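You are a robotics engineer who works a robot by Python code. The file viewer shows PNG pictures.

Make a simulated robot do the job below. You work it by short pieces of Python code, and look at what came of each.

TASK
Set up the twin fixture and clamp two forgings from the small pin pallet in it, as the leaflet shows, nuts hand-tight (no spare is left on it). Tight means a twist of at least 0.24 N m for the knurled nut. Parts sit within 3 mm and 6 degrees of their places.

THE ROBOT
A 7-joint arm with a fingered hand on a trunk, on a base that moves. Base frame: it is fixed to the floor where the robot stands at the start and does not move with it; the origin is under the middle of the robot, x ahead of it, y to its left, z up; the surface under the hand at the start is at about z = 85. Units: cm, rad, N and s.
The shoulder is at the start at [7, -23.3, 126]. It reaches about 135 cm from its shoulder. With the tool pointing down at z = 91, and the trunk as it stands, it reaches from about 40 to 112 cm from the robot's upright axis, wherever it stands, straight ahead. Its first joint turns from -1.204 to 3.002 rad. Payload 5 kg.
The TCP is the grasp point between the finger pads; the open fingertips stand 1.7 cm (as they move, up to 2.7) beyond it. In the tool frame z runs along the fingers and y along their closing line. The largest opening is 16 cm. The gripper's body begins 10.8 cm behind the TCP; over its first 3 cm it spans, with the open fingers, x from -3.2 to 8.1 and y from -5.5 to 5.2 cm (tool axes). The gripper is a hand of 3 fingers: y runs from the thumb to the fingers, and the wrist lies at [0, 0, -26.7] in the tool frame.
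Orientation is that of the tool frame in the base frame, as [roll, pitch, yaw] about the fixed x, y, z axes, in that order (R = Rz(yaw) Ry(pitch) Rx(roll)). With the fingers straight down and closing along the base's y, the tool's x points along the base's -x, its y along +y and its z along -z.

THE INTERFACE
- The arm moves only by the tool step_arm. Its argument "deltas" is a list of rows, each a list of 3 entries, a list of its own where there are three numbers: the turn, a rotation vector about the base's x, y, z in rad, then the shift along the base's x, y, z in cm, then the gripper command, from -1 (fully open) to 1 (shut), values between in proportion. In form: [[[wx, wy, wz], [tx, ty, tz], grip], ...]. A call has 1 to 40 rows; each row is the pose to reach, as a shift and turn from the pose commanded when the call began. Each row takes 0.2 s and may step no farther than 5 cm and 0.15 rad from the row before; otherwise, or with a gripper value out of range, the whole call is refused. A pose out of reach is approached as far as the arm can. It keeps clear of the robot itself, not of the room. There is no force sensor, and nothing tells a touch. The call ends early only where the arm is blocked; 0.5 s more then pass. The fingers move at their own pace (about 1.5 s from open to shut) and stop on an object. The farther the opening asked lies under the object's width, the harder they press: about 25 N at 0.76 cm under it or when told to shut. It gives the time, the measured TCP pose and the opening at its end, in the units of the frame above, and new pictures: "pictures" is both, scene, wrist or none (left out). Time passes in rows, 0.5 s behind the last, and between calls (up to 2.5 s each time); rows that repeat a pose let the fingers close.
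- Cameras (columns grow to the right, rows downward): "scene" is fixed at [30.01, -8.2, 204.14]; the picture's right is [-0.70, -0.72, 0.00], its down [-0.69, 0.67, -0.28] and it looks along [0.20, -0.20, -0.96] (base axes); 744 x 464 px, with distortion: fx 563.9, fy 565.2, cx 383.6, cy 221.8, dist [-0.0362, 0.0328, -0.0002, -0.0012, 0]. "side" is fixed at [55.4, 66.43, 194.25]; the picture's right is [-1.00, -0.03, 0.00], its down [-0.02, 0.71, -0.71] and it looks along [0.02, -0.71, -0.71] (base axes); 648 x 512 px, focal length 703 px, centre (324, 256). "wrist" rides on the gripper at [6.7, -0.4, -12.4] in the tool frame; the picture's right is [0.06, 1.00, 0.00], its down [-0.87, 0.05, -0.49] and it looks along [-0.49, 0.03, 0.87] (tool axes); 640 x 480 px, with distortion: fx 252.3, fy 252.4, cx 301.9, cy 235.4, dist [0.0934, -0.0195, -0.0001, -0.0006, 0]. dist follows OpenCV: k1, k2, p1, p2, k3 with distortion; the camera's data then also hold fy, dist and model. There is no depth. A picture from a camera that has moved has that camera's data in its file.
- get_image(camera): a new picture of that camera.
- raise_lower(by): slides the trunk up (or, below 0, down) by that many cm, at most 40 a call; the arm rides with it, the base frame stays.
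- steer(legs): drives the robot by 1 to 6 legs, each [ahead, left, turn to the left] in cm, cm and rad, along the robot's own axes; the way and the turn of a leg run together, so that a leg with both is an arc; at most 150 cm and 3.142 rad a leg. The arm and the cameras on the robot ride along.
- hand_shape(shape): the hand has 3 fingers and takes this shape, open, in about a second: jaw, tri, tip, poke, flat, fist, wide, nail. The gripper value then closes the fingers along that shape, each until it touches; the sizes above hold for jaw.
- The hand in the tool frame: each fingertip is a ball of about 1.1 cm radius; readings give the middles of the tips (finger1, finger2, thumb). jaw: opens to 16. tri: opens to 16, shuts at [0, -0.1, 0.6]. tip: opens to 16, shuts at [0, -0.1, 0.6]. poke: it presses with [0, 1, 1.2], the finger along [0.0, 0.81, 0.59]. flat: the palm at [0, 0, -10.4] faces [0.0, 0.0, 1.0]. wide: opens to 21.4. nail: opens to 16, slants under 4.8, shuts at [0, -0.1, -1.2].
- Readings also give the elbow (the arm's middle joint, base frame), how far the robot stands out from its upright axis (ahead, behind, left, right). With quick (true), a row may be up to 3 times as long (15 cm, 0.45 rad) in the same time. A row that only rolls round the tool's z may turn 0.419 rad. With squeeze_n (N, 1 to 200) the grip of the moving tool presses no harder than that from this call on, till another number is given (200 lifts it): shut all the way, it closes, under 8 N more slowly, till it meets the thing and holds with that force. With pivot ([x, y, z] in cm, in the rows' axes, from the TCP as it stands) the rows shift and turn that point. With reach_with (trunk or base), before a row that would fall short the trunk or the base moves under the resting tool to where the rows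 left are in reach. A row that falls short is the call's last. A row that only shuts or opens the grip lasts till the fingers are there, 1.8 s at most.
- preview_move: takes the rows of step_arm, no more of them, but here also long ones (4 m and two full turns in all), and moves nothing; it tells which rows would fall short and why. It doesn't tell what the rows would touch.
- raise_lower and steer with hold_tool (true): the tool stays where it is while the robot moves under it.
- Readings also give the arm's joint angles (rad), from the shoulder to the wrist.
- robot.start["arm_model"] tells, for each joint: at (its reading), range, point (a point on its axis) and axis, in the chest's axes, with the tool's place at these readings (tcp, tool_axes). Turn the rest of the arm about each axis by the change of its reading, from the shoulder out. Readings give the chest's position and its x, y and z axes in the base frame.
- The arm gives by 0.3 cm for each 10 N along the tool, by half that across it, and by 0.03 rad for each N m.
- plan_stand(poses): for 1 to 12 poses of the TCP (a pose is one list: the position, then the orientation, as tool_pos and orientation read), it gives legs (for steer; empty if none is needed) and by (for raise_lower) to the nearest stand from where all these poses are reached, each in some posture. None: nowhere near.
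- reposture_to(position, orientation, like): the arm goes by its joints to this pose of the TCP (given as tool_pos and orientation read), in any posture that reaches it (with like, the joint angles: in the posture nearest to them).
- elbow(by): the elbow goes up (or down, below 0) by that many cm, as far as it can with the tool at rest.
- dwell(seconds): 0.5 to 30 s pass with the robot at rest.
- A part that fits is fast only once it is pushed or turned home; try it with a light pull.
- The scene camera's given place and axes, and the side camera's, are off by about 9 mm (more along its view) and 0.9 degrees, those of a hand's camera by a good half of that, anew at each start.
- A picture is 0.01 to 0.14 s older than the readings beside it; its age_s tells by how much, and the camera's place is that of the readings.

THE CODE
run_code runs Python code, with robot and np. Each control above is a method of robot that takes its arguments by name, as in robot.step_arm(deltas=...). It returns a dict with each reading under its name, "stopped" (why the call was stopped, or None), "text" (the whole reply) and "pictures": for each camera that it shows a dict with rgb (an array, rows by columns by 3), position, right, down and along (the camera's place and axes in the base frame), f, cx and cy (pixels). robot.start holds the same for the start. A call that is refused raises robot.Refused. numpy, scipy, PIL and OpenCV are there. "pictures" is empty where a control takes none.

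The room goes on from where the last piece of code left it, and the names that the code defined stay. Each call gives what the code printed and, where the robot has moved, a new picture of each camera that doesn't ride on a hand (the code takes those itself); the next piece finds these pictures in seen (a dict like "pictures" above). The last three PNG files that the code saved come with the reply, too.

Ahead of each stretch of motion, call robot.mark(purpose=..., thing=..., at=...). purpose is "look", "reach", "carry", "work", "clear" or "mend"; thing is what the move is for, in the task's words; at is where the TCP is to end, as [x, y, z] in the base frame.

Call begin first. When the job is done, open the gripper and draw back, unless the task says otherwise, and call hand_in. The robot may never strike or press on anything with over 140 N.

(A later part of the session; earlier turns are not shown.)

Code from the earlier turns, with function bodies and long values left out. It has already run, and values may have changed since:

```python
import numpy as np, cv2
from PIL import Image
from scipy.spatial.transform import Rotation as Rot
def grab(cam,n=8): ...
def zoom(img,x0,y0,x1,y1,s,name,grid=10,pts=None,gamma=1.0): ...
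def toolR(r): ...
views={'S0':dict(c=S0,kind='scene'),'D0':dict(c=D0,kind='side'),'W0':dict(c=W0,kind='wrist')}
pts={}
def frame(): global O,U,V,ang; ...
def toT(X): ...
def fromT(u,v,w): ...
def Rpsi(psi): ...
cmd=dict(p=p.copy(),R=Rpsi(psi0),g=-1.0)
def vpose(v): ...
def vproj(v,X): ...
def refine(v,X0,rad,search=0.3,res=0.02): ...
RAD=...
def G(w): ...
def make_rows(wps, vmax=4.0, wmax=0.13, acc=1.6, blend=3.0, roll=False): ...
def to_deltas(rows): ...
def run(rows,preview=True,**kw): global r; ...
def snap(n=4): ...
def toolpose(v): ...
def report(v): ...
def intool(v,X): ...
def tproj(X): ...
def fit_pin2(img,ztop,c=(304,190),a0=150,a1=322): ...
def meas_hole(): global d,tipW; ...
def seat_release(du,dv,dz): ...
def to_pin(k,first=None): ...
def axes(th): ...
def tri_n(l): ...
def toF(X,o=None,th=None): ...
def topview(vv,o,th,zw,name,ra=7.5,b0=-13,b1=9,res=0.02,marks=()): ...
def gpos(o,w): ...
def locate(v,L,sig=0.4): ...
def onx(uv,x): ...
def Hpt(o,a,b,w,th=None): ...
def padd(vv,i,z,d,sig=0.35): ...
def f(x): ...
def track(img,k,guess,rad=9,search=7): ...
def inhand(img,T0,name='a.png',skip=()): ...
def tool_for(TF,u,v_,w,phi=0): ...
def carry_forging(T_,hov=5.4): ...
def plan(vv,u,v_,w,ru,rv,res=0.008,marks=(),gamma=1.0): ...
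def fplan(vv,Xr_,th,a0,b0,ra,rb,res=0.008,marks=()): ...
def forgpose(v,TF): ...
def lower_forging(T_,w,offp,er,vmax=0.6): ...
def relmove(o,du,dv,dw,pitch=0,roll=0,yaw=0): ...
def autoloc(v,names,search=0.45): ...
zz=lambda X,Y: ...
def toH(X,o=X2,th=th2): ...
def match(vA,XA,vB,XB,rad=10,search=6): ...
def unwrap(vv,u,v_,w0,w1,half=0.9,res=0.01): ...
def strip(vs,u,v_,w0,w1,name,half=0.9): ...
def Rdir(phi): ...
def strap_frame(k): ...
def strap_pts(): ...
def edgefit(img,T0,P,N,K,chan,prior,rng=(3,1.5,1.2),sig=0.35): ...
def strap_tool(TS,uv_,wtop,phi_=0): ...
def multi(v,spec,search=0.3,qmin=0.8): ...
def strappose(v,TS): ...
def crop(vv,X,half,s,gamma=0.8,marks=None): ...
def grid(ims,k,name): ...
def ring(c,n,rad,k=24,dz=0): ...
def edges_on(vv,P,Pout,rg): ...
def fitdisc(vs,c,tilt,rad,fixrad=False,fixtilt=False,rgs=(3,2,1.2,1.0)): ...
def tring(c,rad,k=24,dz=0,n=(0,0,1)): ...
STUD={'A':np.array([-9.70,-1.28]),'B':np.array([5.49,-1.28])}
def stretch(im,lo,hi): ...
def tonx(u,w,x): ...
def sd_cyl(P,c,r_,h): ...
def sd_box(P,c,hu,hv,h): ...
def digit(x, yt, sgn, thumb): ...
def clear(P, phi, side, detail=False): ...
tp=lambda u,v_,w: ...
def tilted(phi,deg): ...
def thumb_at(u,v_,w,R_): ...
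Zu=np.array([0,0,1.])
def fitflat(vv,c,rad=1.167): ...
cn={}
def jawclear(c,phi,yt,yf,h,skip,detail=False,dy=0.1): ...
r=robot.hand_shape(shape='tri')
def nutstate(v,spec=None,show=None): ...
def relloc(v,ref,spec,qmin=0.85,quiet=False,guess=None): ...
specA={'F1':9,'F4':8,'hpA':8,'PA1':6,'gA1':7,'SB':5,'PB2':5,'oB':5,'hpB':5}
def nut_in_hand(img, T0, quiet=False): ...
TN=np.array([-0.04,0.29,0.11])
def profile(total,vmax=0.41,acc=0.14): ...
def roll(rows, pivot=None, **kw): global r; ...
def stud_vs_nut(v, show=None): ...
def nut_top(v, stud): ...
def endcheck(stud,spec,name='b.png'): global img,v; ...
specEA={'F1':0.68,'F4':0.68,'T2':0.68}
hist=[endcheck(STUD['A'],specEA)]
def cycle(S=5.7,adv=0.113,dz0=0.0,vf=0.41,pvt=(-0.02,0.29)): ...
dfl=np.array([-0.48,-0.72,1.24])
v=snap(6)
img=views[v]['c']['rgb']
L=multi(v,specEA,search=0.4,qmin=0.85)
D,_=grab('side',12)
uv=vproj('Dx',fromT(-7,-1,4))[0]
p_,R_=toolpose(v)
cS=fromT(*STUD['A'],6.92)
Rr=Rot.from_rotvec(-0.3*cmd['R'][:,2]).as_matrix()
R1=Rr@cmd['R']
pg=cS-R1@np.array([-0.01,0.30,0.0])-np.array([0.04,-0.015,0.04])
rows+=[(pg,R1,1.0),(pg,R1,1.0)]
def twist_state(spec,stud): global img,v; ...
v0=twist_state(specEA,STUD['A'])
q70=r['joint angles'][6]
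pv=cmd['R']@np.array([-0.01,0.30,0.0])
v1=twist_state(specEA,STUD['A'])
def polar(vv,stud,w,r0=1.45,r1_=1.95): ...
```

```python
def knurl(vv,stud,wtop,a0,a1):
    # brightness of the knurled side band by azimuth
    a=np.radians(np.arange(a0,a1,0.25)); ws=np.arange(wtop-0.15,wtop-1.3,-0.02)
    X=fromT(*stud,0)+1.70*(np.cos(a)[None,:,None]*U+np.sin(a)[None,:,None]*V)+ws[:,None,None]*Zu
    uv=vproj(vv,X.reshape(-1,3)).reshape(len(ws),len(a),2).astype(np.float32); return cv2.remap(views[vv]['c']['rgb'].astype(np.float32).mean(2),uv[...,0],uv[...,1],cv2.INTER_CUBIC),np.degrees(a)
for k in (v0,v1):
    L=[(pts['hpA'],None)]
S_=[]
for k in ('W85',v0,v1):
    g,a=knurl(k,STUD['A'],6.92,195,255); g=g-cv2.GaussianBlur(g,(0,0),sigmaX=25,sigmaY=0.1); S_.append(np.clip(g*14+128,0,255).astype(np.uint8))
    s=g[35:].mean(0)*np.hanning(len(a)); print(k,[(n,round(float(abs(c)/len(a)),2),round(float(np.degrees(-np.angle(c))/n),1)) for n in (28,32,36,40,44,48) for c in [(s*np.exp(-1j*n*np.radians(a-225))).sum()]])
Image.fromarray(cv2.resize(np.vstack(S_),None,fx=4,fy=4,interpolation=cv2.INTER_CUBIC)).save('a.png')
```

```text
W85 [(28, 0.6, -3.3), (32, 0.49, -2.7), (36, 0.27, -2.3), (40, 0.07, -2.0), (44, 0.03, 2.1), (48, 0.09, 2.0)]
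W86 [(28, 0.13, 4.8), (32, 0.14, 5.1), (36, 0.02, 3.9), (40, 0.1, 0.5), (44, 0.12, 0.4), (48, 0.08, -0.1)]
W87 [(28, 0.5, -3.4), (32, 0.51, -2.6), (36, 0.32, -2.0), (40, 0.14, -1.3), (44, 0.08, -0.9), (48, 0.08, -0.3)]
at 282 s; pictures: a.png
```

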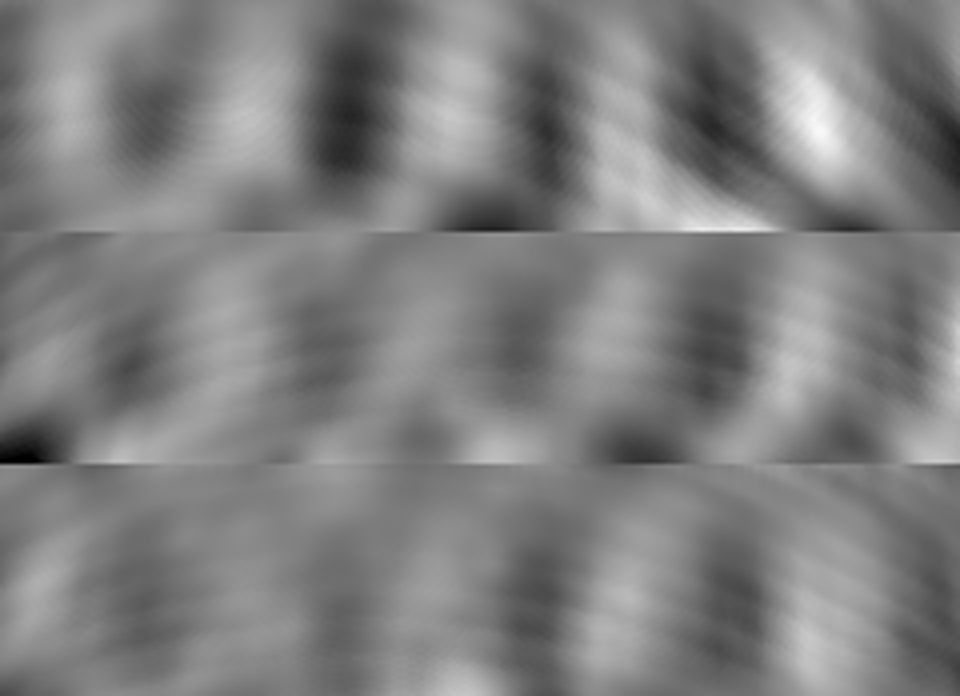

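```python
for p in (-36,-30,-24,-18): print(p,jawclear(toT(cn['n1'])[:2],np.radians(p),3.25,3.15,1.42,('n1','n2'),dy=0.25))
phiK=np.radians(-22); Rk=Rdir(phiK); RK=Rot.from_rotvec([-0.002,-0.002,0.0]).as_matrix()@Rk
pg=cn['n1']-0.25*Rk[:,1]; pg[2]=O[2]+0.78; pg=pg-np.array([0.02,0.03,0.05])
p_=cmd['p'].copy(); R_=cmd['R']
robot.mark(purpose='clear',thing='knurled nut',at=[float(p_[0]),float(p_[1]),float(O[2]+10)])
run([(p_,R_,G(4.3)),(p_+[0,0,0.5],R_,G(4.3)),(p_+[0,0,1.5],R_,G(4.3)),(p_+[0,0,2.7],R_,G(4.3))],preview=False)
robot.mark(purpose='reach',thing='second knurled nut',at=[float(a) for a in pg])
tot=np.arctan2(RK[:,1]@V,RK[:,1]@U)-np.arctan2(R_[:,1]@V,R_[:,1]@U); tot%=2*np.pi; print('unwind',tot)
Rz=lambda a:Rot.from_rotvec([0,0,a]).as_matrix(); p1=cmd['p'].copy(); pe=pg+[0,0,2.0]
wps=[(np.r_[(p1+0.12*(pe-p1))[:2],O[2]+10.3],Rz(tot*0.15)@R_,G(4.3)),(np.r_[(p1+0.55*(pe-p1))[:2],O[2]+9.5],Rz(tot*0.55)@R_,G(4.3)),(np.r_[(p1+0.97*(pe-p1))[:2],O[2]+6.0],Rz(tot*0.95)@R_,G(4.3)),(pe,RK,G(4.3))]
rows=make_rows(wps,vmax=2.0,wmax=0.27,acc=0.45,blend=1.5); print(len(rows))
st=[np.linalg.norm(Rot.from_matrix(b[1]@a[1].T).as_rotvec()) for a,b in zip([(0,R_)]+rows[:-1],rows)]; print(np.round(st,2))
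print(robot.preview_move(deltas=to_deltas(rows))['text'])
```

```text
-36 (np.float64(0.89), 'h3')
-30 (np.float64(0.92), 'h3')
-24 (np.float64(1.08), 'st2')
-18 (np.float64(0.82), 'st2')
t 284.2 stopped None pos [53.93, -28.08, 96.78] err [ 0.   -0.04  0.08] [ 0.001 -0.002  0.001] w 4.34 tips [[1.55, 3.14, 0.59], [-1.57, 3.19, 0.59], [-0.04, -3.34, 0.51]] q [1.395, 0.965, -1.738, 1.95, -1.316, -0.218, 2.623]
unwind 3.744670655685109
20
[0.03 0.08 0.14 0.2  0.25 0.26 0.26 0.26 0.26 0.26 0.26 0.26 0.26 0.26 0.26 0.22 0.11 0.06 0.04 0.01]
would fall short: row 15, 16, 17, 18, 19, 20 (row 15: joint 5, 7 at its end (1 is at the shoulder); short by 0.7 cm and 2.548 rad; another posture of the arm reaches the last pose; with reach_with the robot looks for a place from which the rows are in reach)
fingertips at the last pose, as now bent (base frame): [[66.5, -14.6, 89.2], [65.0, -11.9, 89.2], [71.4, -10.1, 89.3]]
at 284 s; pictures: scene, side
```

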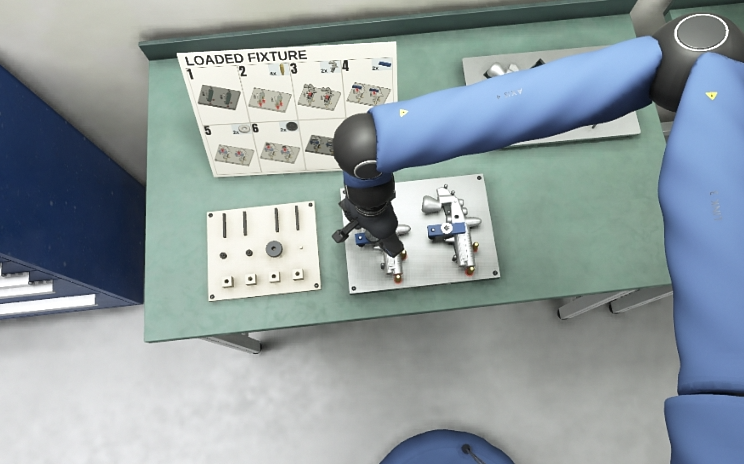

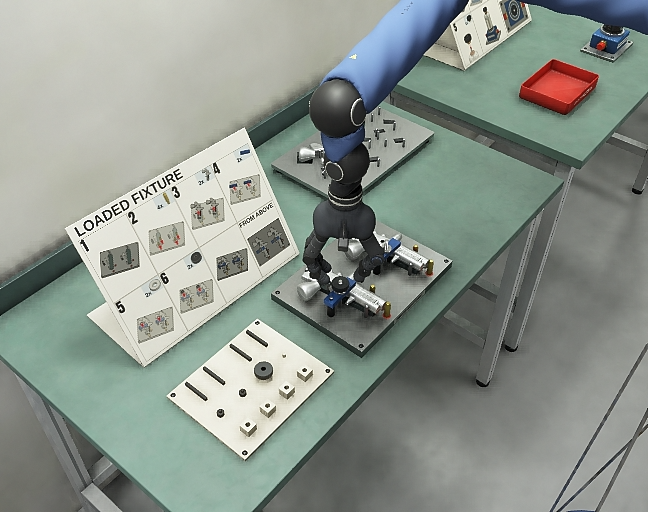

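```python
def to_deltas(rows):
    out=[]; prev=np.zeros(3)
    for p_,R_,g_ in rows:
        rv=Rot.from_matrix(R_@cmd['R'].T).as_rotvec(); n=np.linalg.norm(rv)
        if n>1e-6:
            alt=rv*(n-2*np.pi)/n
            if np.linalg.norm(alt-prev)<np.linalg.norm(rv-prev): rv=alt
        prev=rv; out.append([[float(a) for a in rv],[float(a) for a in p_-cmd['p']],float(np.clip(g_,-1,1))])
    return out
# keep the tool's own axis while rolling, so that the unwrapped vectors stay smooth
zt=cmd['R'][:,2]; R0_=cmd['R']
rows2=[]
for (p_,R_,g_),d_ in zip(rows,to_deltas(rows)):
    a=d_[0][2]; rows2.append((p_,Rot.from_rotvec(-zt*a).as_matrix()@R0_,g_))
print(np.round([d_[0][2] for d_ in to_deltas(rows2)],2))
t=robot.preview_move(deltas=to_deltas(rows2))['text']; print(t)
if 'would fall short' not in t:
    run(rows2,preview=False,quick=True)
    v=snap(6); img=views[v]['c']['rgb']
    L=multi(v,{'T1':0.68,'T2':0.68,'T3':0.68,'T4':0.68,'h1':0.8,'h2':0.8,'h3':0.8,'h4':0.8},search=0.35,qmin=0.9); off=locate(v,L,0.3)
    print('nut in tool',intool(v,cn['n1']).round(2))
    zoom(img,200,120,420,300,5.5,'b.png',gamma=0.7,pts=vproj(v,ring(cn['n1'],Zu,1.71,16)))
```

```text
[0.03 0.11 0.25 0.45 0.7  0.96 1.22 1.48 1.74 2.   2.26 2.52 2.78 3.05 3.31 3.53 3.64 3.7  3.73 3.74]
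every row is in reach
fingertips at the last pose, as now bent (base frame): [[66.5, -14.6, 89.2], [65.0, -11.9, 89.2], [71.4, -10.0, 89.3]]
t 288.5 stopped None pos [68.46, -11.75, 89.85] err [-0.02 -0.05 -0.  ] [ 0.006  0.005 -0.002] w 4.34 tips [[1.55, 3.14, 0.59], [-1.57, 3.19, 0.59], [-0.04, -3.34, 0.51]] q [1.599, 0.487, -2.154, 1.571, -1.0, 0.021, -1.002]
T1 0.95 [ 35.3 116.1] [-0.5 -2.4]; T3 0.95 [441.2 256.5] [ 6.7 -2.2]; T4 0.33 [196.  317.6] [-1.1 -1.1]; h1 0.99 [212.2 302.8] [-1.2 -1.4]; h2 0.99 [268.  287.8] [-1.1 -1.4]; h3 0.99 [326.9 272.3] [-0.8 -1.6]; h4 0.48 [386.5 264.3] [-5.4  6.7]; 
res [-0.1  0.1  0.3 -0.2  0.2 -0.  -0.2  0.2] [-0.    -0.001  0.002 -0.09   0.038  0.077]
W88 tool [ 68.49 -11.76  90.02] minus cmd [ 0.01 -0.06  0.16] [0.0048 0.0049 0.0005] minus reading [ 0.03 -0.01  0.17]
nut in tool [-0.07  0.2   2.24]
at 288 s; pictures: scene, side, b.png
```

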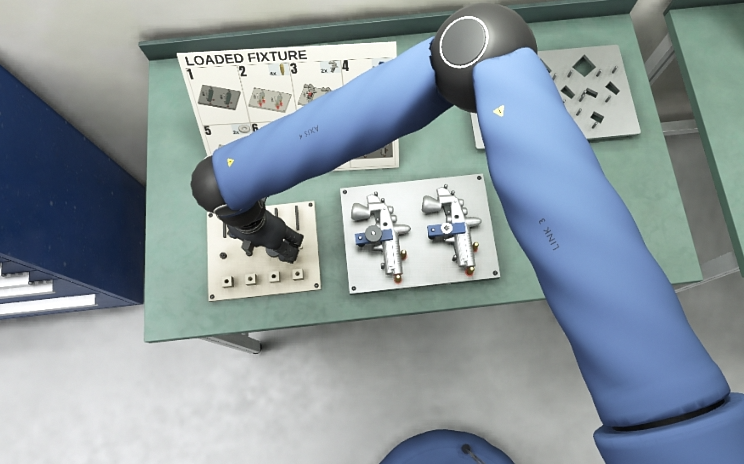

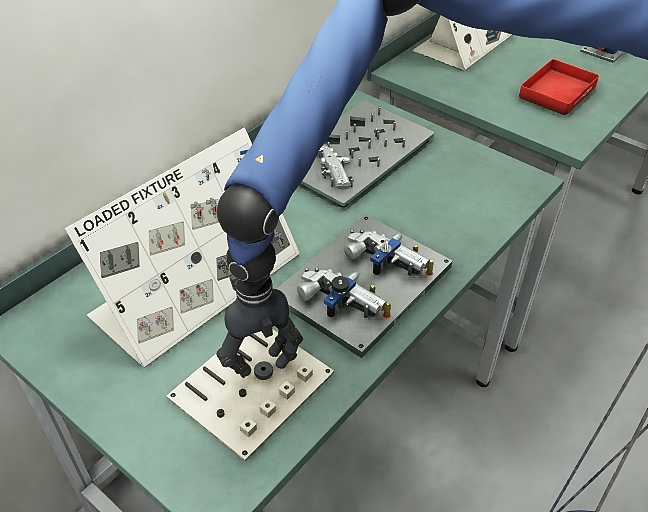

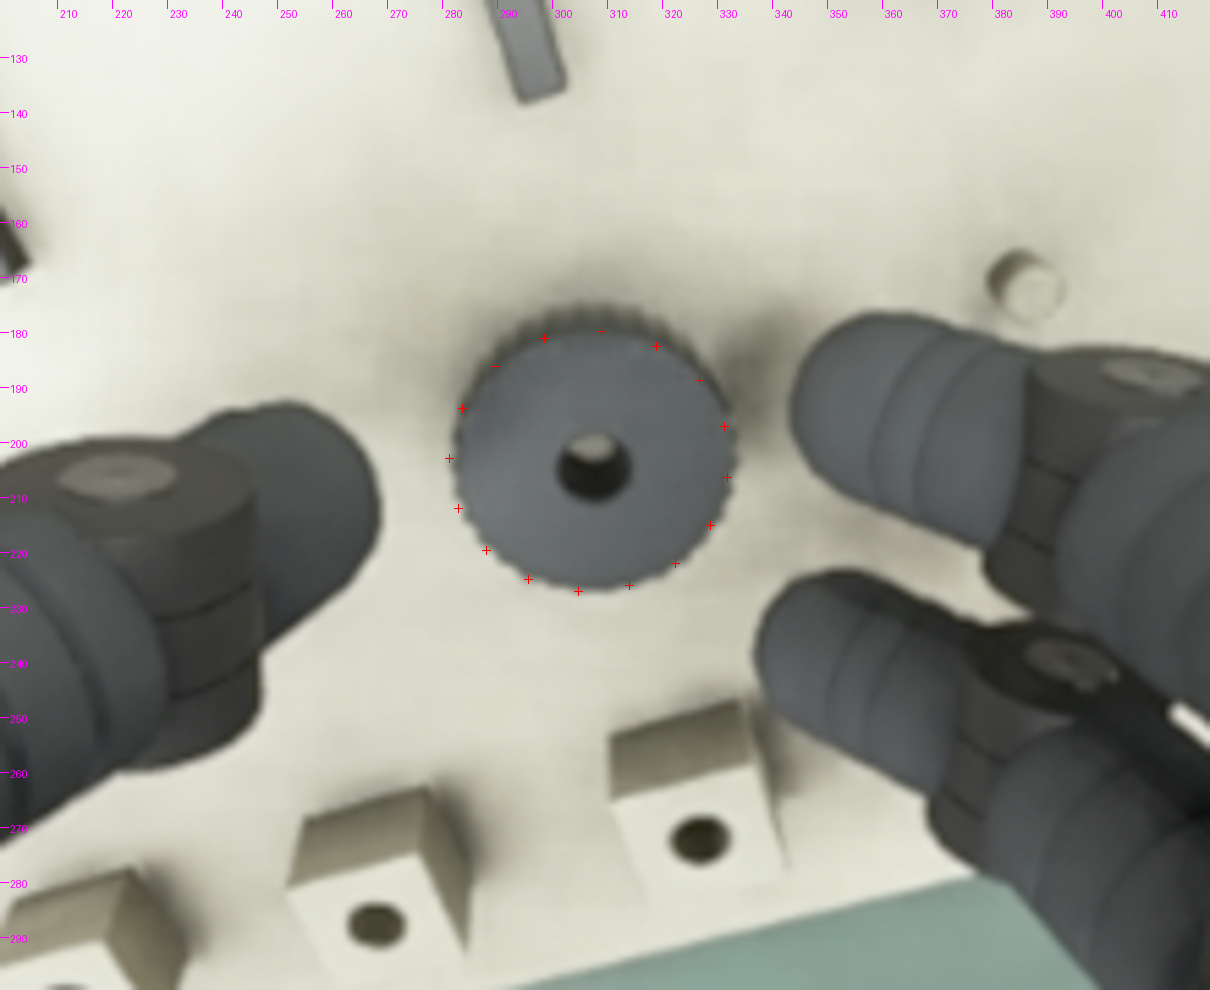

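```python
import inspect
print(cmd, toT(cmd['p']) if True else None)
print({k:v for k,v in r.items() if k not in ('pictures','text')})
```

```text
{'p': array([ 68.47735839, -11.69581702,  89.85489479]), 'R': array([[ 0.4920424 , -0.87056607,  0.003     ],
       [-0.87056808, -0.49204698, -0.001     ],
       [ 0.0023467 , -0.00211966, -0.999995  ]]), 'g': 0.4625} [-31.37991337  -0.37294882   2.73      ]
{'stopped': None, 'clock': 288.5, 'tool_pos': [68.46, -11.75, 89.85], 'orientation': [3.142, 0.005, -1.058], 'gripper_width': 4.34, 'shape': 'tri', 'fingertips': [[1.55, 3.14, 0.59], [-1.57, 3.19, 0.59], [-0.04, -3.34, 0.51]], 'joint angles': [1.599, 0.487, -2.154, 1.571, -1.0, 0.021, -1.002], 'elbow': [47.09, -40.77, 149.39], "joints allow a turn about the tool's z of": [4.189, -2.094], 'trunk travel left (down, up)': [-89.8, 4.2], 'robot x, y, heading': [-11.23, 6.14, -0.003], 'stands out': [87.5, 28.0, 28.0, 57.3], 'chest position': [-10.15, 5.41, 149.86], 'chest axes': [[1.0, -0.0013, -0.0053], [0.0013, 1.0, 0.0034], [0.0053, -0.0034, 1.0]]}
at 288 s; pictures: none, as the robot has not moved
```

```python
R=cmd['R']; pg=cmd['p']+R@np.array([-0.05,-0.03,0])-np.array([0,0,2.13])
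print(toT(pg))
robot.mark(purpose='reach',thing='second knurled nut',at=[float(x) for x in pg])
rows=make_rows([(pg,R,cmd['g'])],vmax=1.0,acc=0.5)
rows+=[(pg,R,G(3.5)),(pg,R,1.0),(pg,R,1.0)]
run(rows,squeeze_n=200)
v=snap(4); img=views[v]['c']['rgb']
TN2=nut_in_hand(img,np.array([-0.04,0.29,0.11])); print(TN2, TN)
zoom(img,235,145,385,285,6,'a.png',gamma=0.6,pts=tproj(tring(TN2,1.71,16)) if False else None)
```

```text
[-31.42645966  -0.40806918   0.59994625]
t 291.0 stopped None pos [68.5, -11.59, 87.69] err [ 0.02  0.05 -0.03] [ 0.003  0.005 -0.003] w 2.96 tips [[1.5, 2.33, 0.64], [-1.57, 2.4, 0.5], [0.01, -2.29, 0.36]] q [1.569, 0.476, -2.157, 1.546, -0.983, 0.009, -1.012]
[-0.08141948  0.37346963  0.11      ] [-0.04  0.29  0.11]
at 291 s; pictures: scene, side, a.png
```

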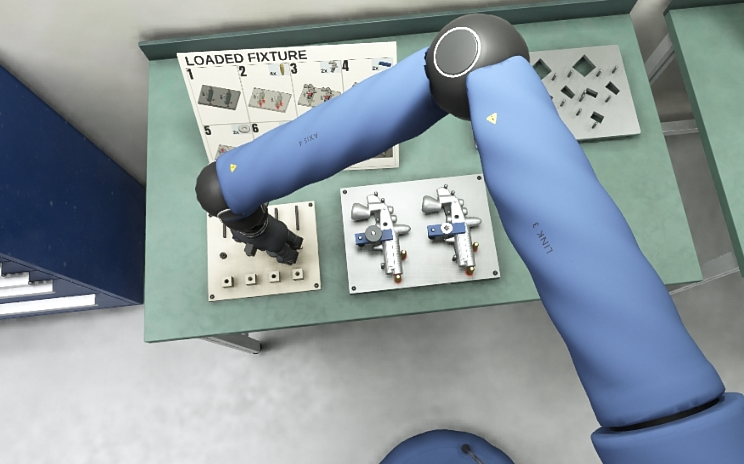

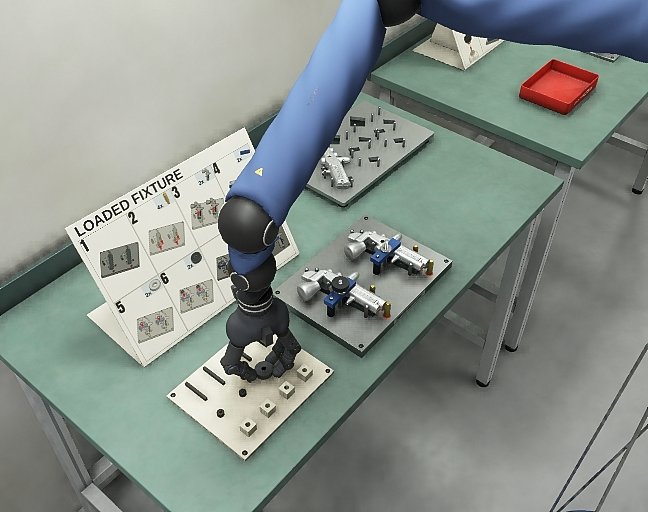

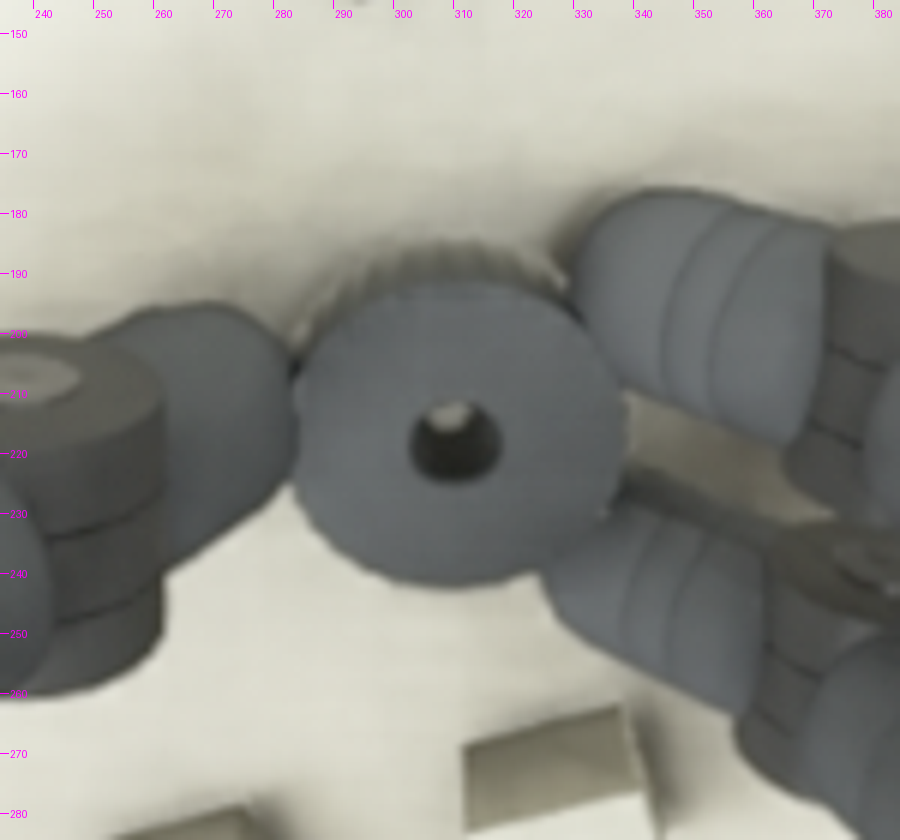

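```python
TNh=np.array([-0.06,0.33,0.11])
R0=cmd['R']; RB=Rdir(np.radians(65)) if False else None
```

```text
at 291 s; pictures: none, as the robot has not moved
```

```python
phi_=lambda d:Rdir(np.radians(d))
RB=Rot.from_rotvec([0,-0.004,0]).as_matrix()@phi_(65)
print(Rot.from_matrix(phi_(-22)@cmd['R'].T).as_rotvec())
ph=fromT(*STUD['B'],9.45)-RB@TNh-np.array([0.04,0,0.06])
u0=toT(cmd['p'])
print(toT(ph))
robot.mark(purpose='carry',thing='second knurled nut',at=[float(x) for x in ph])
rows=[(cmd['p']+[0,0,z],cmd['R'],1.0) for z in (0.4,1.1,2.0)]
save=dict(cmd); cmd['p']=rows[-1][0]
wps=[(fromT(u0[0]+0.3,u0[1],6.0),phi_(-18),1.0),(fromT(-23,-0.8,10.8),phi_(5),1.0),(fromT(toT(ph)[0]-1.5,toT(ph)[1],10.8),phi_(63),1.0),(ph,RB,1.0)]
rows+=make_rows(wps,vmax=3.6,wmax=0.13,acc=1.2,blend=3.0); cmd.update(save)
print(len(rows)); print(np.round([toT(x[0]) for x in rows],1))
run(rows)
v=snap(5); img=views[v]['c']['rgb']
from PIL import Image
Image.fromarray(np.uint8(np.clip(img,0,255))).resize((1280,960),Image.LANCZOS).save('a.png')
```

```text
[-0.         -0.          2.08524644]
[ 5.84861073 -1.34546744  9.49990231]
35
[[-31.4  -0.4   1. ]
 [-31.4  -0.4   1.7]
 [-31.4  -0.4   2.6]
 [-31.4  -0.4   2.6]
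 [-31.4  -0.4   2.7]
 [-31.4  -0.4   2.9]
 [-31.4  -0.4   3.1]
 [-31.4  -0.4   3.3]
 [-31.3  -0.4   3.5]
 [-31.3  -0.4   3.7]
 [-31.3  -0.4   3.9]
 [-31.3  -0.4   4.1]
 [-31.3  -0.4   4.3]
 [-31.3  -0.4   4.5]
 [-31.2  -0.4   4.7]
 [-31.2  -0.4   4.9]
 [-31.2  -0.4   5.1]
 [-31.2  -0.4   5.3]
 [-31.2  -0.4   5.5]
 [-31.2  -0.4   5.7]
 [-31.1  -0.4   5.9]
 [-30.1  -0.5   6.6]
 [-27.7  -0.6   8. ]
 [-25.2  -0.7   9.5]
 [-22.4  -0.8  10.6]
 [-19.1  -0.9  10.8]
 [-15.7  -0.9  10.8]
 [-12.3  -1.   10.8]
 [ -8.9  -1.1  10.8]
 [ -5.5  -1.1  10.8]
 [ -2.1  -1.2  10.8]
 [  1.3  -1.3  10.8]
 [  4.1  -1.3  10.7]
 [  5.4  -1.3   9.9]
 [  5.8  -1.3   9.5]]
PREVIEW would fall short: row 23, 24, 25, 26, 27, 28, 29, 30, 31, 32, 33, 34, 35 (row 23: joint 3, 7 at its end (1 is at the shoulder); short by 2.5 cm and 0.122 rad; another posture of the arm reaches the last pose; with reach_with the robot looks for a place from which the rows are in reach)
fingertips at the last pose, as now bent (base frame): [[44.6, -37.4, 96.0], [47.1, -39.0, 96.1], [43.3, -42.1, 96.3]]
Traceback (most recent call last):
  File "code157", line 13, in <module>
    run(rows)
    ~~~^^^^^^
  File "code18", line 31, in run
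    if 'fall short' in t and not t.startswith('no'): print('PREVIEW',t); raise RuntimeError('short')
                                                                         ^^^^^^^^^^^^^^^^^^^^^^^^^^^
RuntimeError: short
at 291 s; pictures: scene, side
```

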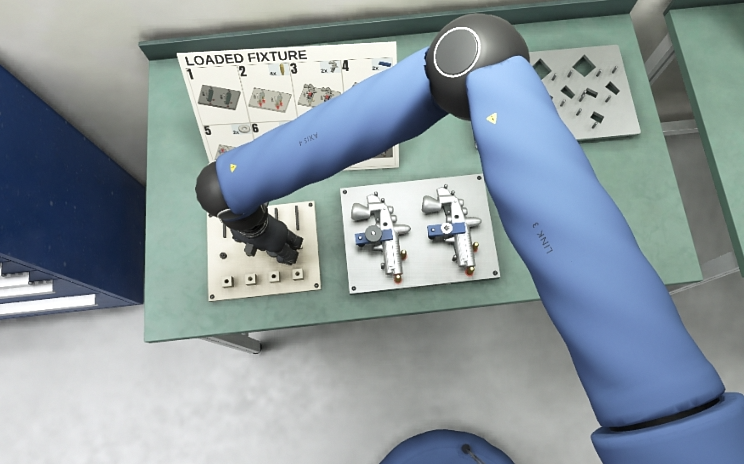

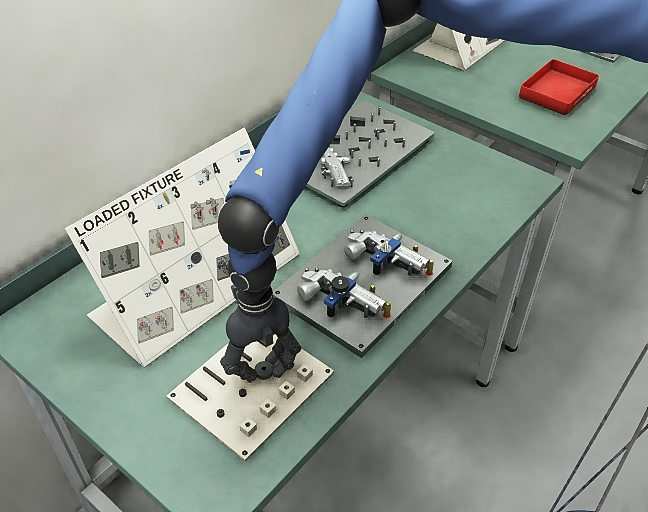

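```python
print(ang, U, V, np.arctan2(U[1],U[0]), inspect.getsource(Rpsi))
print(cmd['p'], r['tool_pos'])
```

```text
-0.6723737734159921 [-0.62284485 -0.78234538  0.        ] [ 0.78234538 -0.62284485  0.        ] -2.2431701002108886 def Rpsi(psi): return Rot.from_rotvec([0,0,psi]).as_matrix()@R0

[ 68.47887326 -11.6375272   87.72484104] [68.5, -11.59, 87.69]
at 291 s; pictures: none, as the robot has not moved
```

```python
R0=np.diag([-1.0,1.0,-1.0])
e=Rot.from_matrix(phi_(-22)@cmd['R'].T).as_rotvec(); print(e); assert np.linalg.norm(e)<0.02
RB=Rot.from_rotvec([0,-0.004,0]).as_matrix()@phi_(65)
ph=fromT(*STUD['B'],9.45)-RB@TNh-np.array([0.04,0,0.06])
u0=toT(cmd['p'])
print(toT(ph))
robot.mark(purpose='carry',thing='second knurled nut',at=[float(x) for x in ph])
rows=[(cmd['p']+[0,0,z],cmd['R'],1.0) for z in (0.4,1.1,2.0)]
save=dict(cmd); cmd['p']=rows[-1][0]
wps=[(fromT(u0[0]+0.3,u0[1],6.0),phi_(-18),1.0),(fromT(-23,-0.8,10.8),phi_(5),1.0),(fromT(toT(ph)[0]-1.5,toT(ph)[1],10.8),phi_(63),1.0),(ph,RB,1.0)]
rows+=make_rows(wps,vmax=3.6,wmax=0.13,acc=1.2,blend=3.0); cmd.update(save)
print(len(rows)); print(np.round([toT(x[0]) for x in rows],1).tolist())
run(rows)
v=snap(5); img=views[v]['c']['rgb']
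from PIL import Image
Image.fromarray(np.uint8(np.clip(img,0,255))).resize((1280,960),Image.LANCZOS).save('a.png')
```

```text
[0.00099998 0.00300001 0.00001183]
[ 5.32134489 -1.58536194  9.49962547]
19
[[-31.4, -0.4, 1.0], [-31.4, -0.4, 1.7], [-31.4, -0.4, 2.6], [-31.4, -0.4, 3.2], [-31.2, -0.4, 4.8], [-30.0, -0.5, 6.7], [-27.5, -0.6, 8.2], [-24.9, -0.7, 9.7], [-22.1, -0.8, 10.6], [-18.9, -0.9, 10.8], [-15.6, -1.0, 10.8], [-12.3, -1.1, 10.8], [-9.0, -1.2, 10.8], [-5.7, -1.3, 10.8], [-2.4, -1.4, 10.8], [1.0, -1.5, 10.8], [3.6, -1.6, 10.7], [4.9, -1.6, 9.9], [5.3, -1.6, 9.5]]
t 295.3 stopped None pos [44.79, -39.66, 96.61] err [ 0.12 -0.01 -0.01] [ 0.001  0.002 -0.   ] w 2.82 tips [[1.5, 2.33, 0.64], [-1.46, 2.25, 0.43], [0.01, -2.3, 0.38]] q [1.681, 1.196, -2.143, 2.086, -1.136, -0.195, -2.768]
at 295 s; pictures: scene, side, a.png
```

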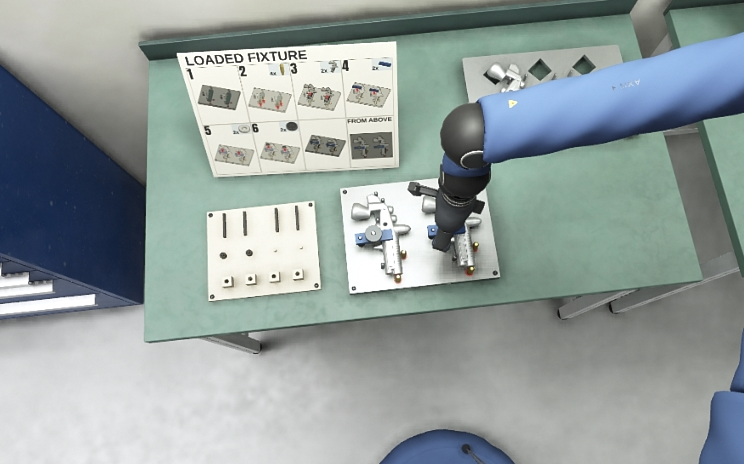

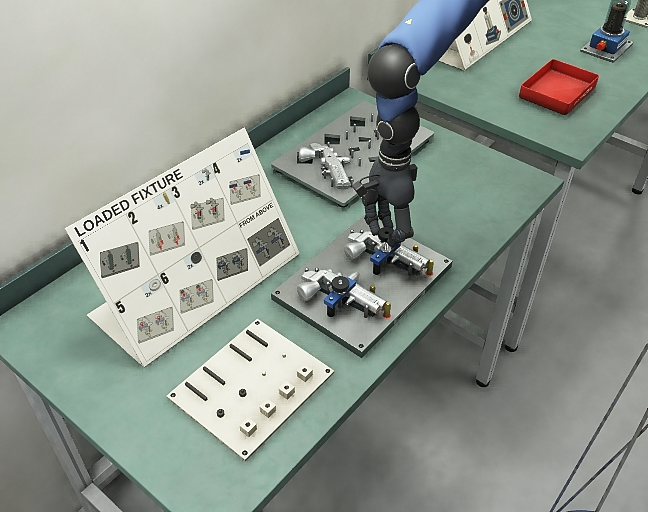

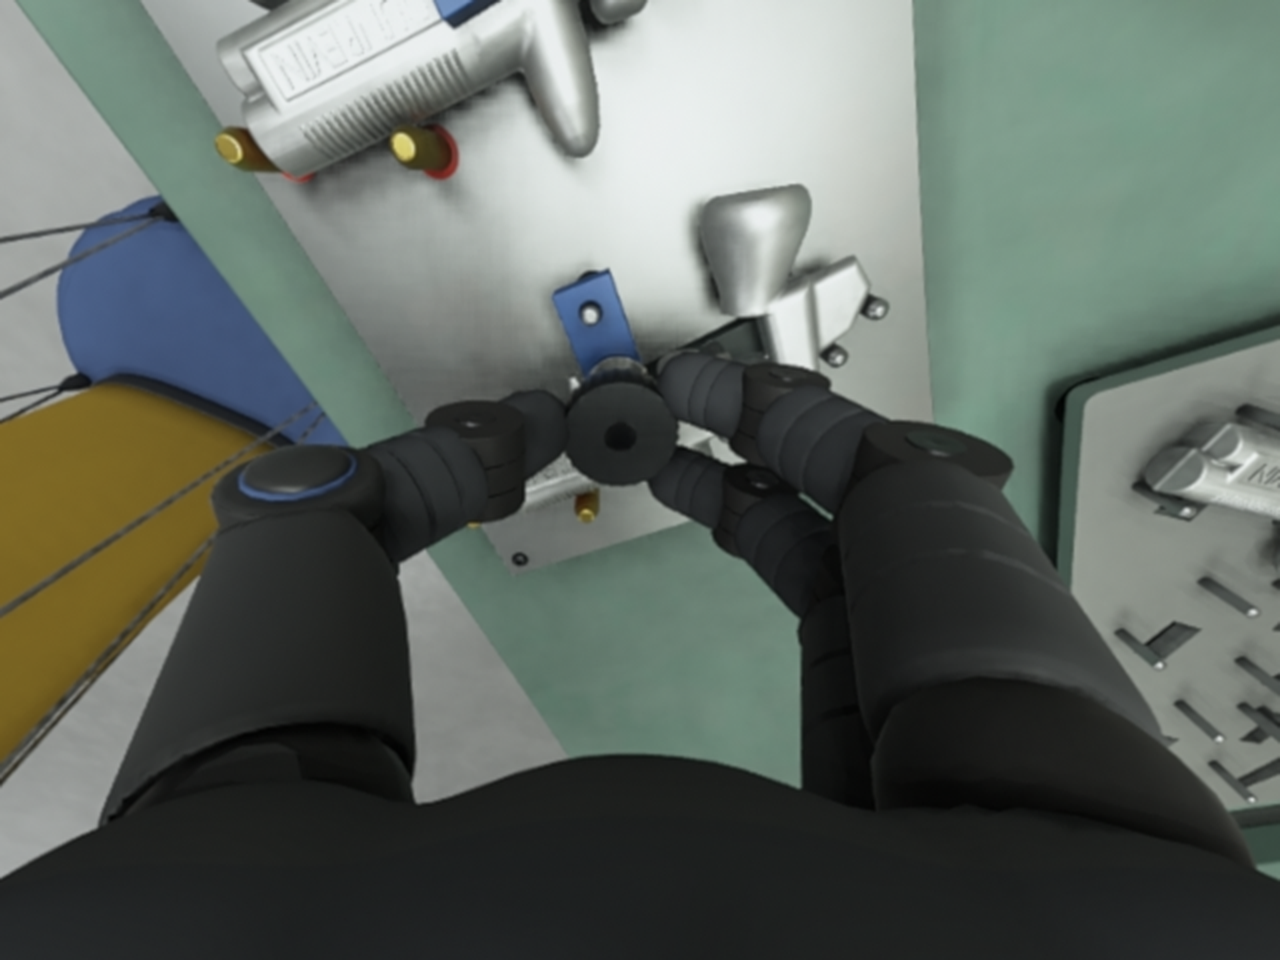

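```python
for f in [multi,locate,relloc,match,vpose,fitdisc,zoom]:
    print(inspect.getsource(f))
for nm in ('LM','lm','MK','pts','PTS','X3','P3'):
    if nm in globals(): print(nm,type(globals()[nm]))
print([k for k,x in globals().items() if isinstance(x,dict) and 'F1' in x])
print(v, nut_in_hand(img,np.array([-0.04,0.29,0.11])))
zoom(img,255,125,365,255,8,'a.png',gamma=0.6)
```

```text
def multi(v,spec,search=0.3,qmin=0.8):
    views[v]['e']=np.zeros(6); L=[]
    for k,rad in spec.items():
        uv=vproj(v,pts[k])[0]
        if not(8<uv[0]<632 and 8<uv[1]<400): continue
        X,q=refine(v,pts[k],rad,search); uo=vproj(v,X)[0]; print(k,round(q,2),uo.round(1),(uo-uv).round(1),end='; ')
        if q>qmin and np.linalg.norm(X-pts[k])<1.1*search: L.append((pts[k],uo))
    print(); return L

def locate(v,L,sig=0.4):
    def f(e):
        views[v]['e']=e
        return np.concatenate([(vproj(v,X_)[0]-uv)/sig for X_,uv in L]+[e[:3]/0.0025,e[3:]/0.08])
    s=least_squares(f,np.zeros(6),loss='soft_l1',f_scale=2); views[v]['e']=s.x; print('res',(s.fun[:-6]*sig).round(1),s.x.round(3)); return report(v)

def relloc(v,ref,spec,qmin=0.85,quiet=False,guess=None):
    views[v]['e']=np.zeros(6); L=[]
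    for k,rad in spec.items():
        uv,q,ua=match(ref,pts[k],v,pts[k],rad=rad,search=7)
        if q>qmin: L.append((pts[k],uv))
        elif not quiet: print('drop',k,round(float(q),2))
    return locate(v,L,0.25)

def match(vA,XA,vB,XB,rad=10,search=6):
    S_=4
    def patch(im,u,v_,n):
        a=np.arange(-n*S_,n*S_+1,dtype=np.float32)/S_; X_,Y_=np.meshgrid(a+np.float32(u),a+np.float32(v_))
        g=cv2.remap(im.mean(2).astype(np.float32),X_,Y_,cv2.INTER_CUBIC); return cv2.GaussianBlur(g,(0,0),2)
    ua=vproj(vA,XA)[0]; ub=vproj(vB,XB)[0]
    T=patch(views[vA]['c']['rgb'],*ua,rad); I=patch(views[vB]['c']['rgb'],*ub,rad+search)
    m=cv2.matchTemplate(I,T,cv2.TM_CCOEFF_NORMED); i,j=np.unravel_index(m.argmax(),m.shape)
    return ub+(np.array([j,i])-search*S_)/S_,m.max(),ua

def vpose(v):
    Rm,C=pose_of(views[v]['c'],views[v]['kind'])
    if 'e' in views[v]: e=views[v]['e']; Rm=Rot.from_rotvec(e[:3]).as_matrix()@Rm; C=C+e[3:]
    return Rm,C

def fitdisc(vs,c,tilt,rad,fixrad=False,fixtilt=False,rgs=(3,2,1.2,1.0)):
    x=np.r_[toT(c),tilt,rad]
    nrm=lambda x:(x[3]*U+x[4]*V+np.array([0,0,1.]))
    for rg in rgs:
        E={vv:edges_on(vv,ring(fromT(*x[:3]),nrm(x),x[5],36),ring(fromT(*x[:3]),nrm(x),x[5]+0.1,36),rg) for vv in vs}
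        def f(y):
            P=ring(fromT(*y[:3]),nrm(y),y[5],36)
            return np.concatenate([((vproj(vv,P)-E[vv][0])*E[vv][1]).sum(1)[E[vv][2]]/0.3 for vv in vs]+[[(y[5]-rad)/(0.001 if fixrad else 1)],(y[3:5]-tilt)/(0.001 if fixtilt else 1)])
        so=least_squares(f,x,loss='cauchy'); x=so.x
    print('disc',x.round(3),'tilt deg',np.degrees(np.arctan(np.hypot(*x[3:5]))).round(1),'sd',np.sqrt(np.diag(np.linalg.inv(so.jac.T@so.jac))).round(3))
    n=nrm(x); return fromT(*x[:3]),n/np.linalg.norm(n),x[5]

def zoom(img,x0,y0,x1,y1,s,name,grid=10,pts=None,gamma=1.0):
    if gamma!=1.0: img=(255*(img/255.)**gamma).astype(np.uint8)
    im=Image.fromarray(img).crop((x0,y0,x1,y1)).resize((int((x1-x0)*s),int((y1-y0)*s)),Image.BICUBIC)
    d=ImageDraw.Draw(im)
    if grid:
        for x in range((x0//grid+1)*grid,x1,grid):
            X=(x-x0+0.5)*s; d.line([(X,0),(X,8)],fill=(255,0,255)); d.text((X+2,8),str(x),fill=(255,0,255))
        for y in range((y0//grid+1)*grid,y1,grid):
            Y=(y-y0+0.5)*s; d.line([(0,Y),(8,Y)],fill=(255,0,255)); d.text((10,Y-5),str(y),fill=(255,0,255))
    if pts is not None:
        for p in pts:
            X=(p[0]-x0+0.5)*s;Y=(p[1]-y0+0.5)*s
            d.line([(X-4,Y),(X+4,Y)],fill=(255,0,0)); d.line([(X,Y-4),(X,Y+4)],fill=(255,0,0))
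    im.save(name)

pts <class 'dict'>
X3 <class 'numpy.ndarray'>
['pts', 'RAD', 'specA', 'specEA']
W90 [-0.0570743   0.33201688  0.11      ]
at 295 s; pictures: a.png
```

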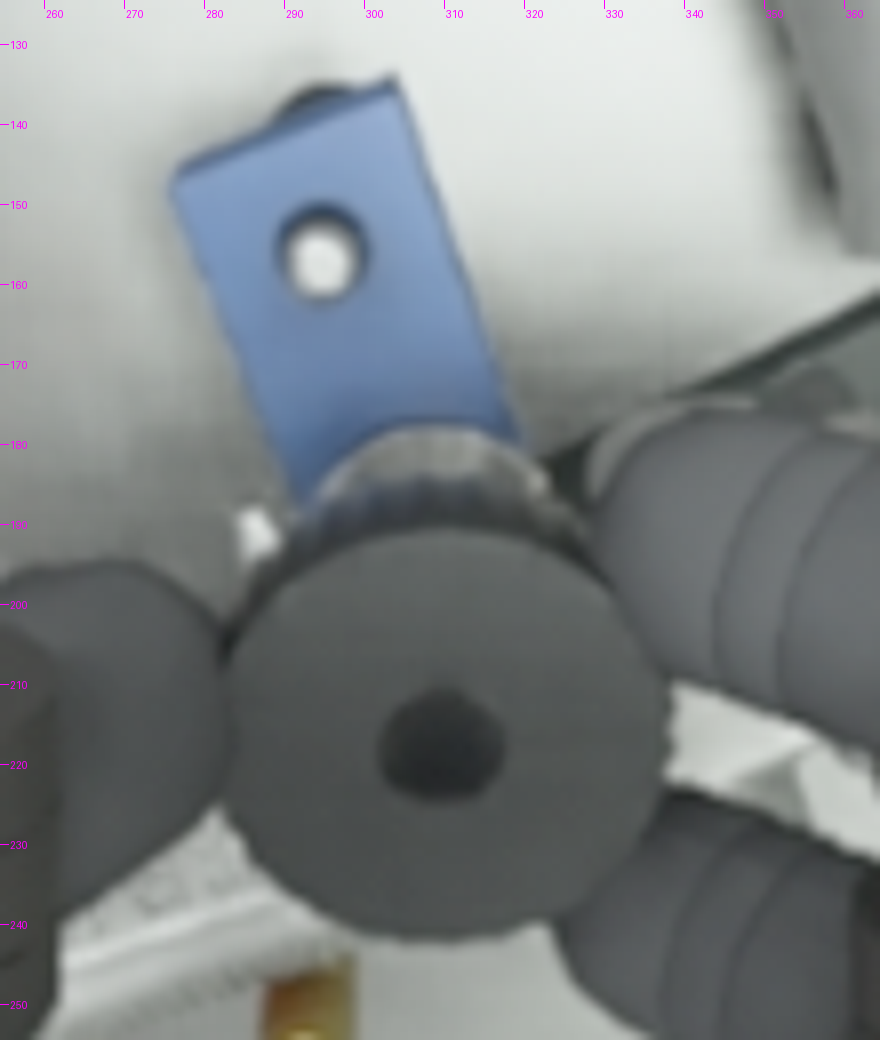

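```python
print(RAD, specA, specEA)
for k,X in pts.items():
    uv=vproj(v,X)[0]
    if 0<uv[0]<640 and 0<uv[1]<480: print(k,toT(X).round(2),uv.round(1))
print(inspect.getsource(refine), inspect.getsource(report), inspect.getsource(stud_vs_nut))
print([ (k, np.round(toT(toolpose(k)[0]),1).tolist(), round(float(np.degrees(np.arctan2(toolpose(k)[1][:,1]@V,toolpose(k)[1][:,1]@U))))) for k in views if views[k]['kind']=='wrist' and int(k[1:])>50 ] if True else 0)
```

```text
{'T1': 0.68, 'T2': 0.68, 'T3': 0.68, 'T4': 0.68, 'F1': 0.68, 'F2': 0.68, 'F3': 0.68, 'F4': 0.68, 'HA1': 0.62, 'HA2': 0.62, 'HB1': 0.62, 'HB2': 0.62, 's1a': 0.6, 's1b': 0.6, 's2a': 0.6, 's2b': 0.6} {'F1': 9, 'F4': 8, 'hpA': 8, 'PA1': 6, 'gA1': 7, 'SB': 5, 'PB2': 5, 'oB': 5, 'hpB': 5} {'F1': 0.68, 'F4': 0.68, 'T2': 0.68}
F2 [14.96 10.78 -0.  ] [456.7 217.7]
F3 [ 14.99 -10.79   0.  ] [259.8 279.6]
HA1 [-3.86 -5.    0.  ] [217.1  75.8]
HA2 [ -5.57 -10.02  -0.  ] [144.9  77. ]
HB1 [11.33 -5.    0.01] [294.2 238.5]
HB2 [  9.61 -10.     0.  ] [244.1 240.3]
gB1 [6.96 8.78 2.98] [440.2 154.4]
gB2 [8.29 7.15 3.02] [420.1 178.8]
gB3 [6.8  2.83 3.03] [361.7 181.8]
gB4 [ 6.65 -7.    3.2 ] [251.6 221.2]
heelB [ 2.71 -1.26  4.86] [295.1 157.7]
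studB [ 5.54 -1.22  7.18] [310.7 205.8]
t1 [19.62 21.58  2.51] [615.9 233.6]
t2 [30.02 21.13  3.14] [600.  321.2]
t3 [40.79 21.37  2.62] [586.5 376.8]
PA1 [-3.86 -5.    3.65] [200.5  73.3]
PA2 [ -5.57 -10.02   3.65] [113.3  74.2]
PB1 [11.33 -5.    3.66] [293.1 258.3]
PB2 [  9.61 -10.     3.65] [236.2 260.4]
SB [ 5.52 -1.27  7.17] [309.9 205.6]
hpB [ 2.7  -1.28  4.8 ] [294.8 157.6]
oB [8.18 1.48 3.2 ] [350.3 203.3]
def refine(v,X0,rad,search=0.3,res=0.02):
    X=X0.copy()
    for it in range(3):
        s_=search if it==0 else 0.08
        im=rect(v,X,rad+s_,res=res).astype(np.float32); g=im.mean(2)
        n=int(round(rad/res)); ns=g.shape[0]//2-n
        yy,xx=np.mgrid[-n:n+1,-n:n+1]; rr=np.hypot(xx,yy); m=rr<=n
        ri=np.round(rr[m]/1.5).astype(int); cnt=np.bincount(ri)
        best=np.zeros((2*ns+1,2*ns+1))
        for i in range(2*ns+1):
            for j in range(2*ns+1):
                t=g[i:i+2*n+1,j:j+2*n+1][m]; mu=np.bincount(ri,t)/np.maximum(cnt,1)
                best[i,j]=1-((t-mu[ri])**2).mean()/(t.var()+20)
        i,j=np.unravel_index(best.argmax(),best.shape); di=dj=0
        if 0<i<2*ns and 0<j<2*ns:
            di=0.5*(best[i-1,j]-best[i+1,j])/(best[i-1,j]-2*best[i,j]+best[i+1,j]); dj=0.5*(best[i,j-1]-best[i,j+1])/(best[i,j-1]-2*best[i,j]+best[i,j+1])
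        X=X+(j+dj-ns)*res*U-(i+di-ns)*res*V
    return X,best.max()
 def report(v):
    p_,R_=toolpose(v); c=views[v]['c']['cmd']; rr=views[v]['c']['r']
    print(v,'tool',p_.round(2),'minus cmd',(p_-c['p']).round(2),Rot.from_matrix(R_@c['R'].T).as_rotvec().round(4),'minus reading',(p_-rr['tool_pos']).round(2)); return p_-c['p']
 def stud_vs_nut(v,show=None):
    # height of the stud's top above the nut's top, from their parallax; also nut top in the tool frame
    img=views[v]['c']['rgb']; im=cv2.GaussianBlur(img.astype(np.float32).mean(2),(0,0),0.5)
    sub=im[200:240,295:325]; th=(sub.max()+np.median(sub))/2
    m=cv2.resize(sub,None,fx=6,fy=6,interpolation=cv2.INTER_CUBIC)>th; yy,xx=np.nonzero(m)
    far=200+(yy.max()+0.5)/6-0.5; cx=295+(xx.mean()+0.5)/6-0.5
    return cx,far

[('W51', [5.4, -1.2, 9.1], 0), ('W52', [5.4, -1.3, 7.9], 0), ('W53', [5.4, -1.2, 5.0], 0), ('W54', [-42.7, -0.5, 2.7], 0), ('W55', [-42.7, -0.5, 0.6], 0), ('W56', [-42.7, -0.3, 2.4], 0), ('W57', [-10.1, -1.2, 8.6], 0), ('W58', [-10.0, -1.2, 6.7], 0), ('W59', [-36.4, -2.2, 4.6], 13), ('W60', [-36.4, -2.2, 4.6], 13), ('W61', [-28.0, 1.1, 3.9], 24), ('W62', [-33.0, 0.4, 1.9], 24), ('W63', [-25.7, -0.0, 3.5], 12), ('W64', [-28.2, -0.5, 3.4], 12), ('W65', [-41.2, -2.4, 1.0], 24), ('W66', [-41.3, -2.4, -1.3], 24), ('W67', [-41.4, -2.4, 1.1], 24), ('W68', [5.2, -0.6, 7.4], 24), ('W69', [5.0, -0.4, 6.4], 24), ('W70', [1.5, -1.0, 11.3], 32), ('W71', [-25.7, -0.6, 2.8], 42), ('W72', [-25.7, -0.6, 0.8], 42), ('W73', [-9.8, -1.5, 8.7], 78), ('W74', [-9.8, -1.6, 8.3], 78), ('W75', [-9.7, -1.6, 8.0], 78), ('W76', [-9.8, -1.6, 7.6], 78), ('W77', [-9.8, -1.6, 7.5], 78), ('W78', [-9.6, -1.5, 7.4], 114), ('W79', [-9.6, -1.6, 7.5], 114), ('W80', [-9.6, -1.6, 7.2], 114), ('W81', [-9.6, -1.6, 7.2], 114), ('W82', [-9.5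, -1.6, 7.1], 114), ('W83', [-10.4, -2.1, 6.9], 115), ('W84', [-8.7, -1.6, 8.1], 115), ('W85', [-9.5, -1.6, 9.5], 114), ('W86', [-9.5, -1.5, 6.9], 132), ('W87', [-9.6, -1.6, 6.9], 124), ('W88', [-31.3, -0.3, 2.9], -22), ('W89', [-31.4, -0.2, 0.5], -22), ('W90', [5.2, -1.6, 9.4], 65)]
at 295 s; pictures: none, as the robot has not moved
```

```python
L=multi(v,{'F3':0.68,'hpB':0.36,'PA1':0.5,'PA2':0.5,'PB1':0.45},search=0.35,qmin=0.6)
off=locate(v,L,0.3)
for w in (7.3,9.4): print('stud in tool',w,intool(v,fromT(*STUD['B'],w)).round(3))
print('TCP',toT(toolpose(v)[0]).round(3))
P=np.vstack([vproj(v,ring(fromT(*STUD['B'],5.09),Zu,1.2,24)),vproj(v,ring(pts['hpB'],Zu,0.3,8)),tproj(np.array([[-0.057+1.71*np.cos(a),0.332+1.71*np.sin(a),0.11] for a in np.arange(0,6.28,0.3)]))])
zoom(img,255,125,365,255,8,'a.png',gamma=0.6,pts=P)
zoom(img,90,50,240,100,7,'b.png',gamma=0.8,pts=np.vstack([vproj(v,ring(pts[k],Zu,0.4,8)) for k in ('PA1','PA2')]))
```

```text
F3 0.95 [259.6 279.2] [-0.2 -0.5]; hpB 0.96 [294.7 157.5] [-0.1 -0.1]; PA1 0.96 [201.5  72.6] [ 1.  -0.7]; PA2 0.52 [114.9  73.6] [ 1.6 -0.6]; PB1 0.61 [292.7 259.3] [-0.4  0.9]; 
res [-0.1  0.3  0.3  0.1 -0.4  0.2  0.2 -1. ] [-0.    -0.     0.005 -0.004 -0.008  0.004]
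W90 tool [ 44.73 -39.57  96.56] minus cmd [ 0.06  0.08 -0.06] [0.0026 0.0052 0.0025] minus reading [-0.06  0.09 -0.05]
stud in tool 7.3 [-0.115  0.401  2.136]
stud in tool 9.4 [-0.115  0.395  0.036]
TCP [ 5.22  -1.59   9.437]
at 295 s; pictures: a.png, b.png
```

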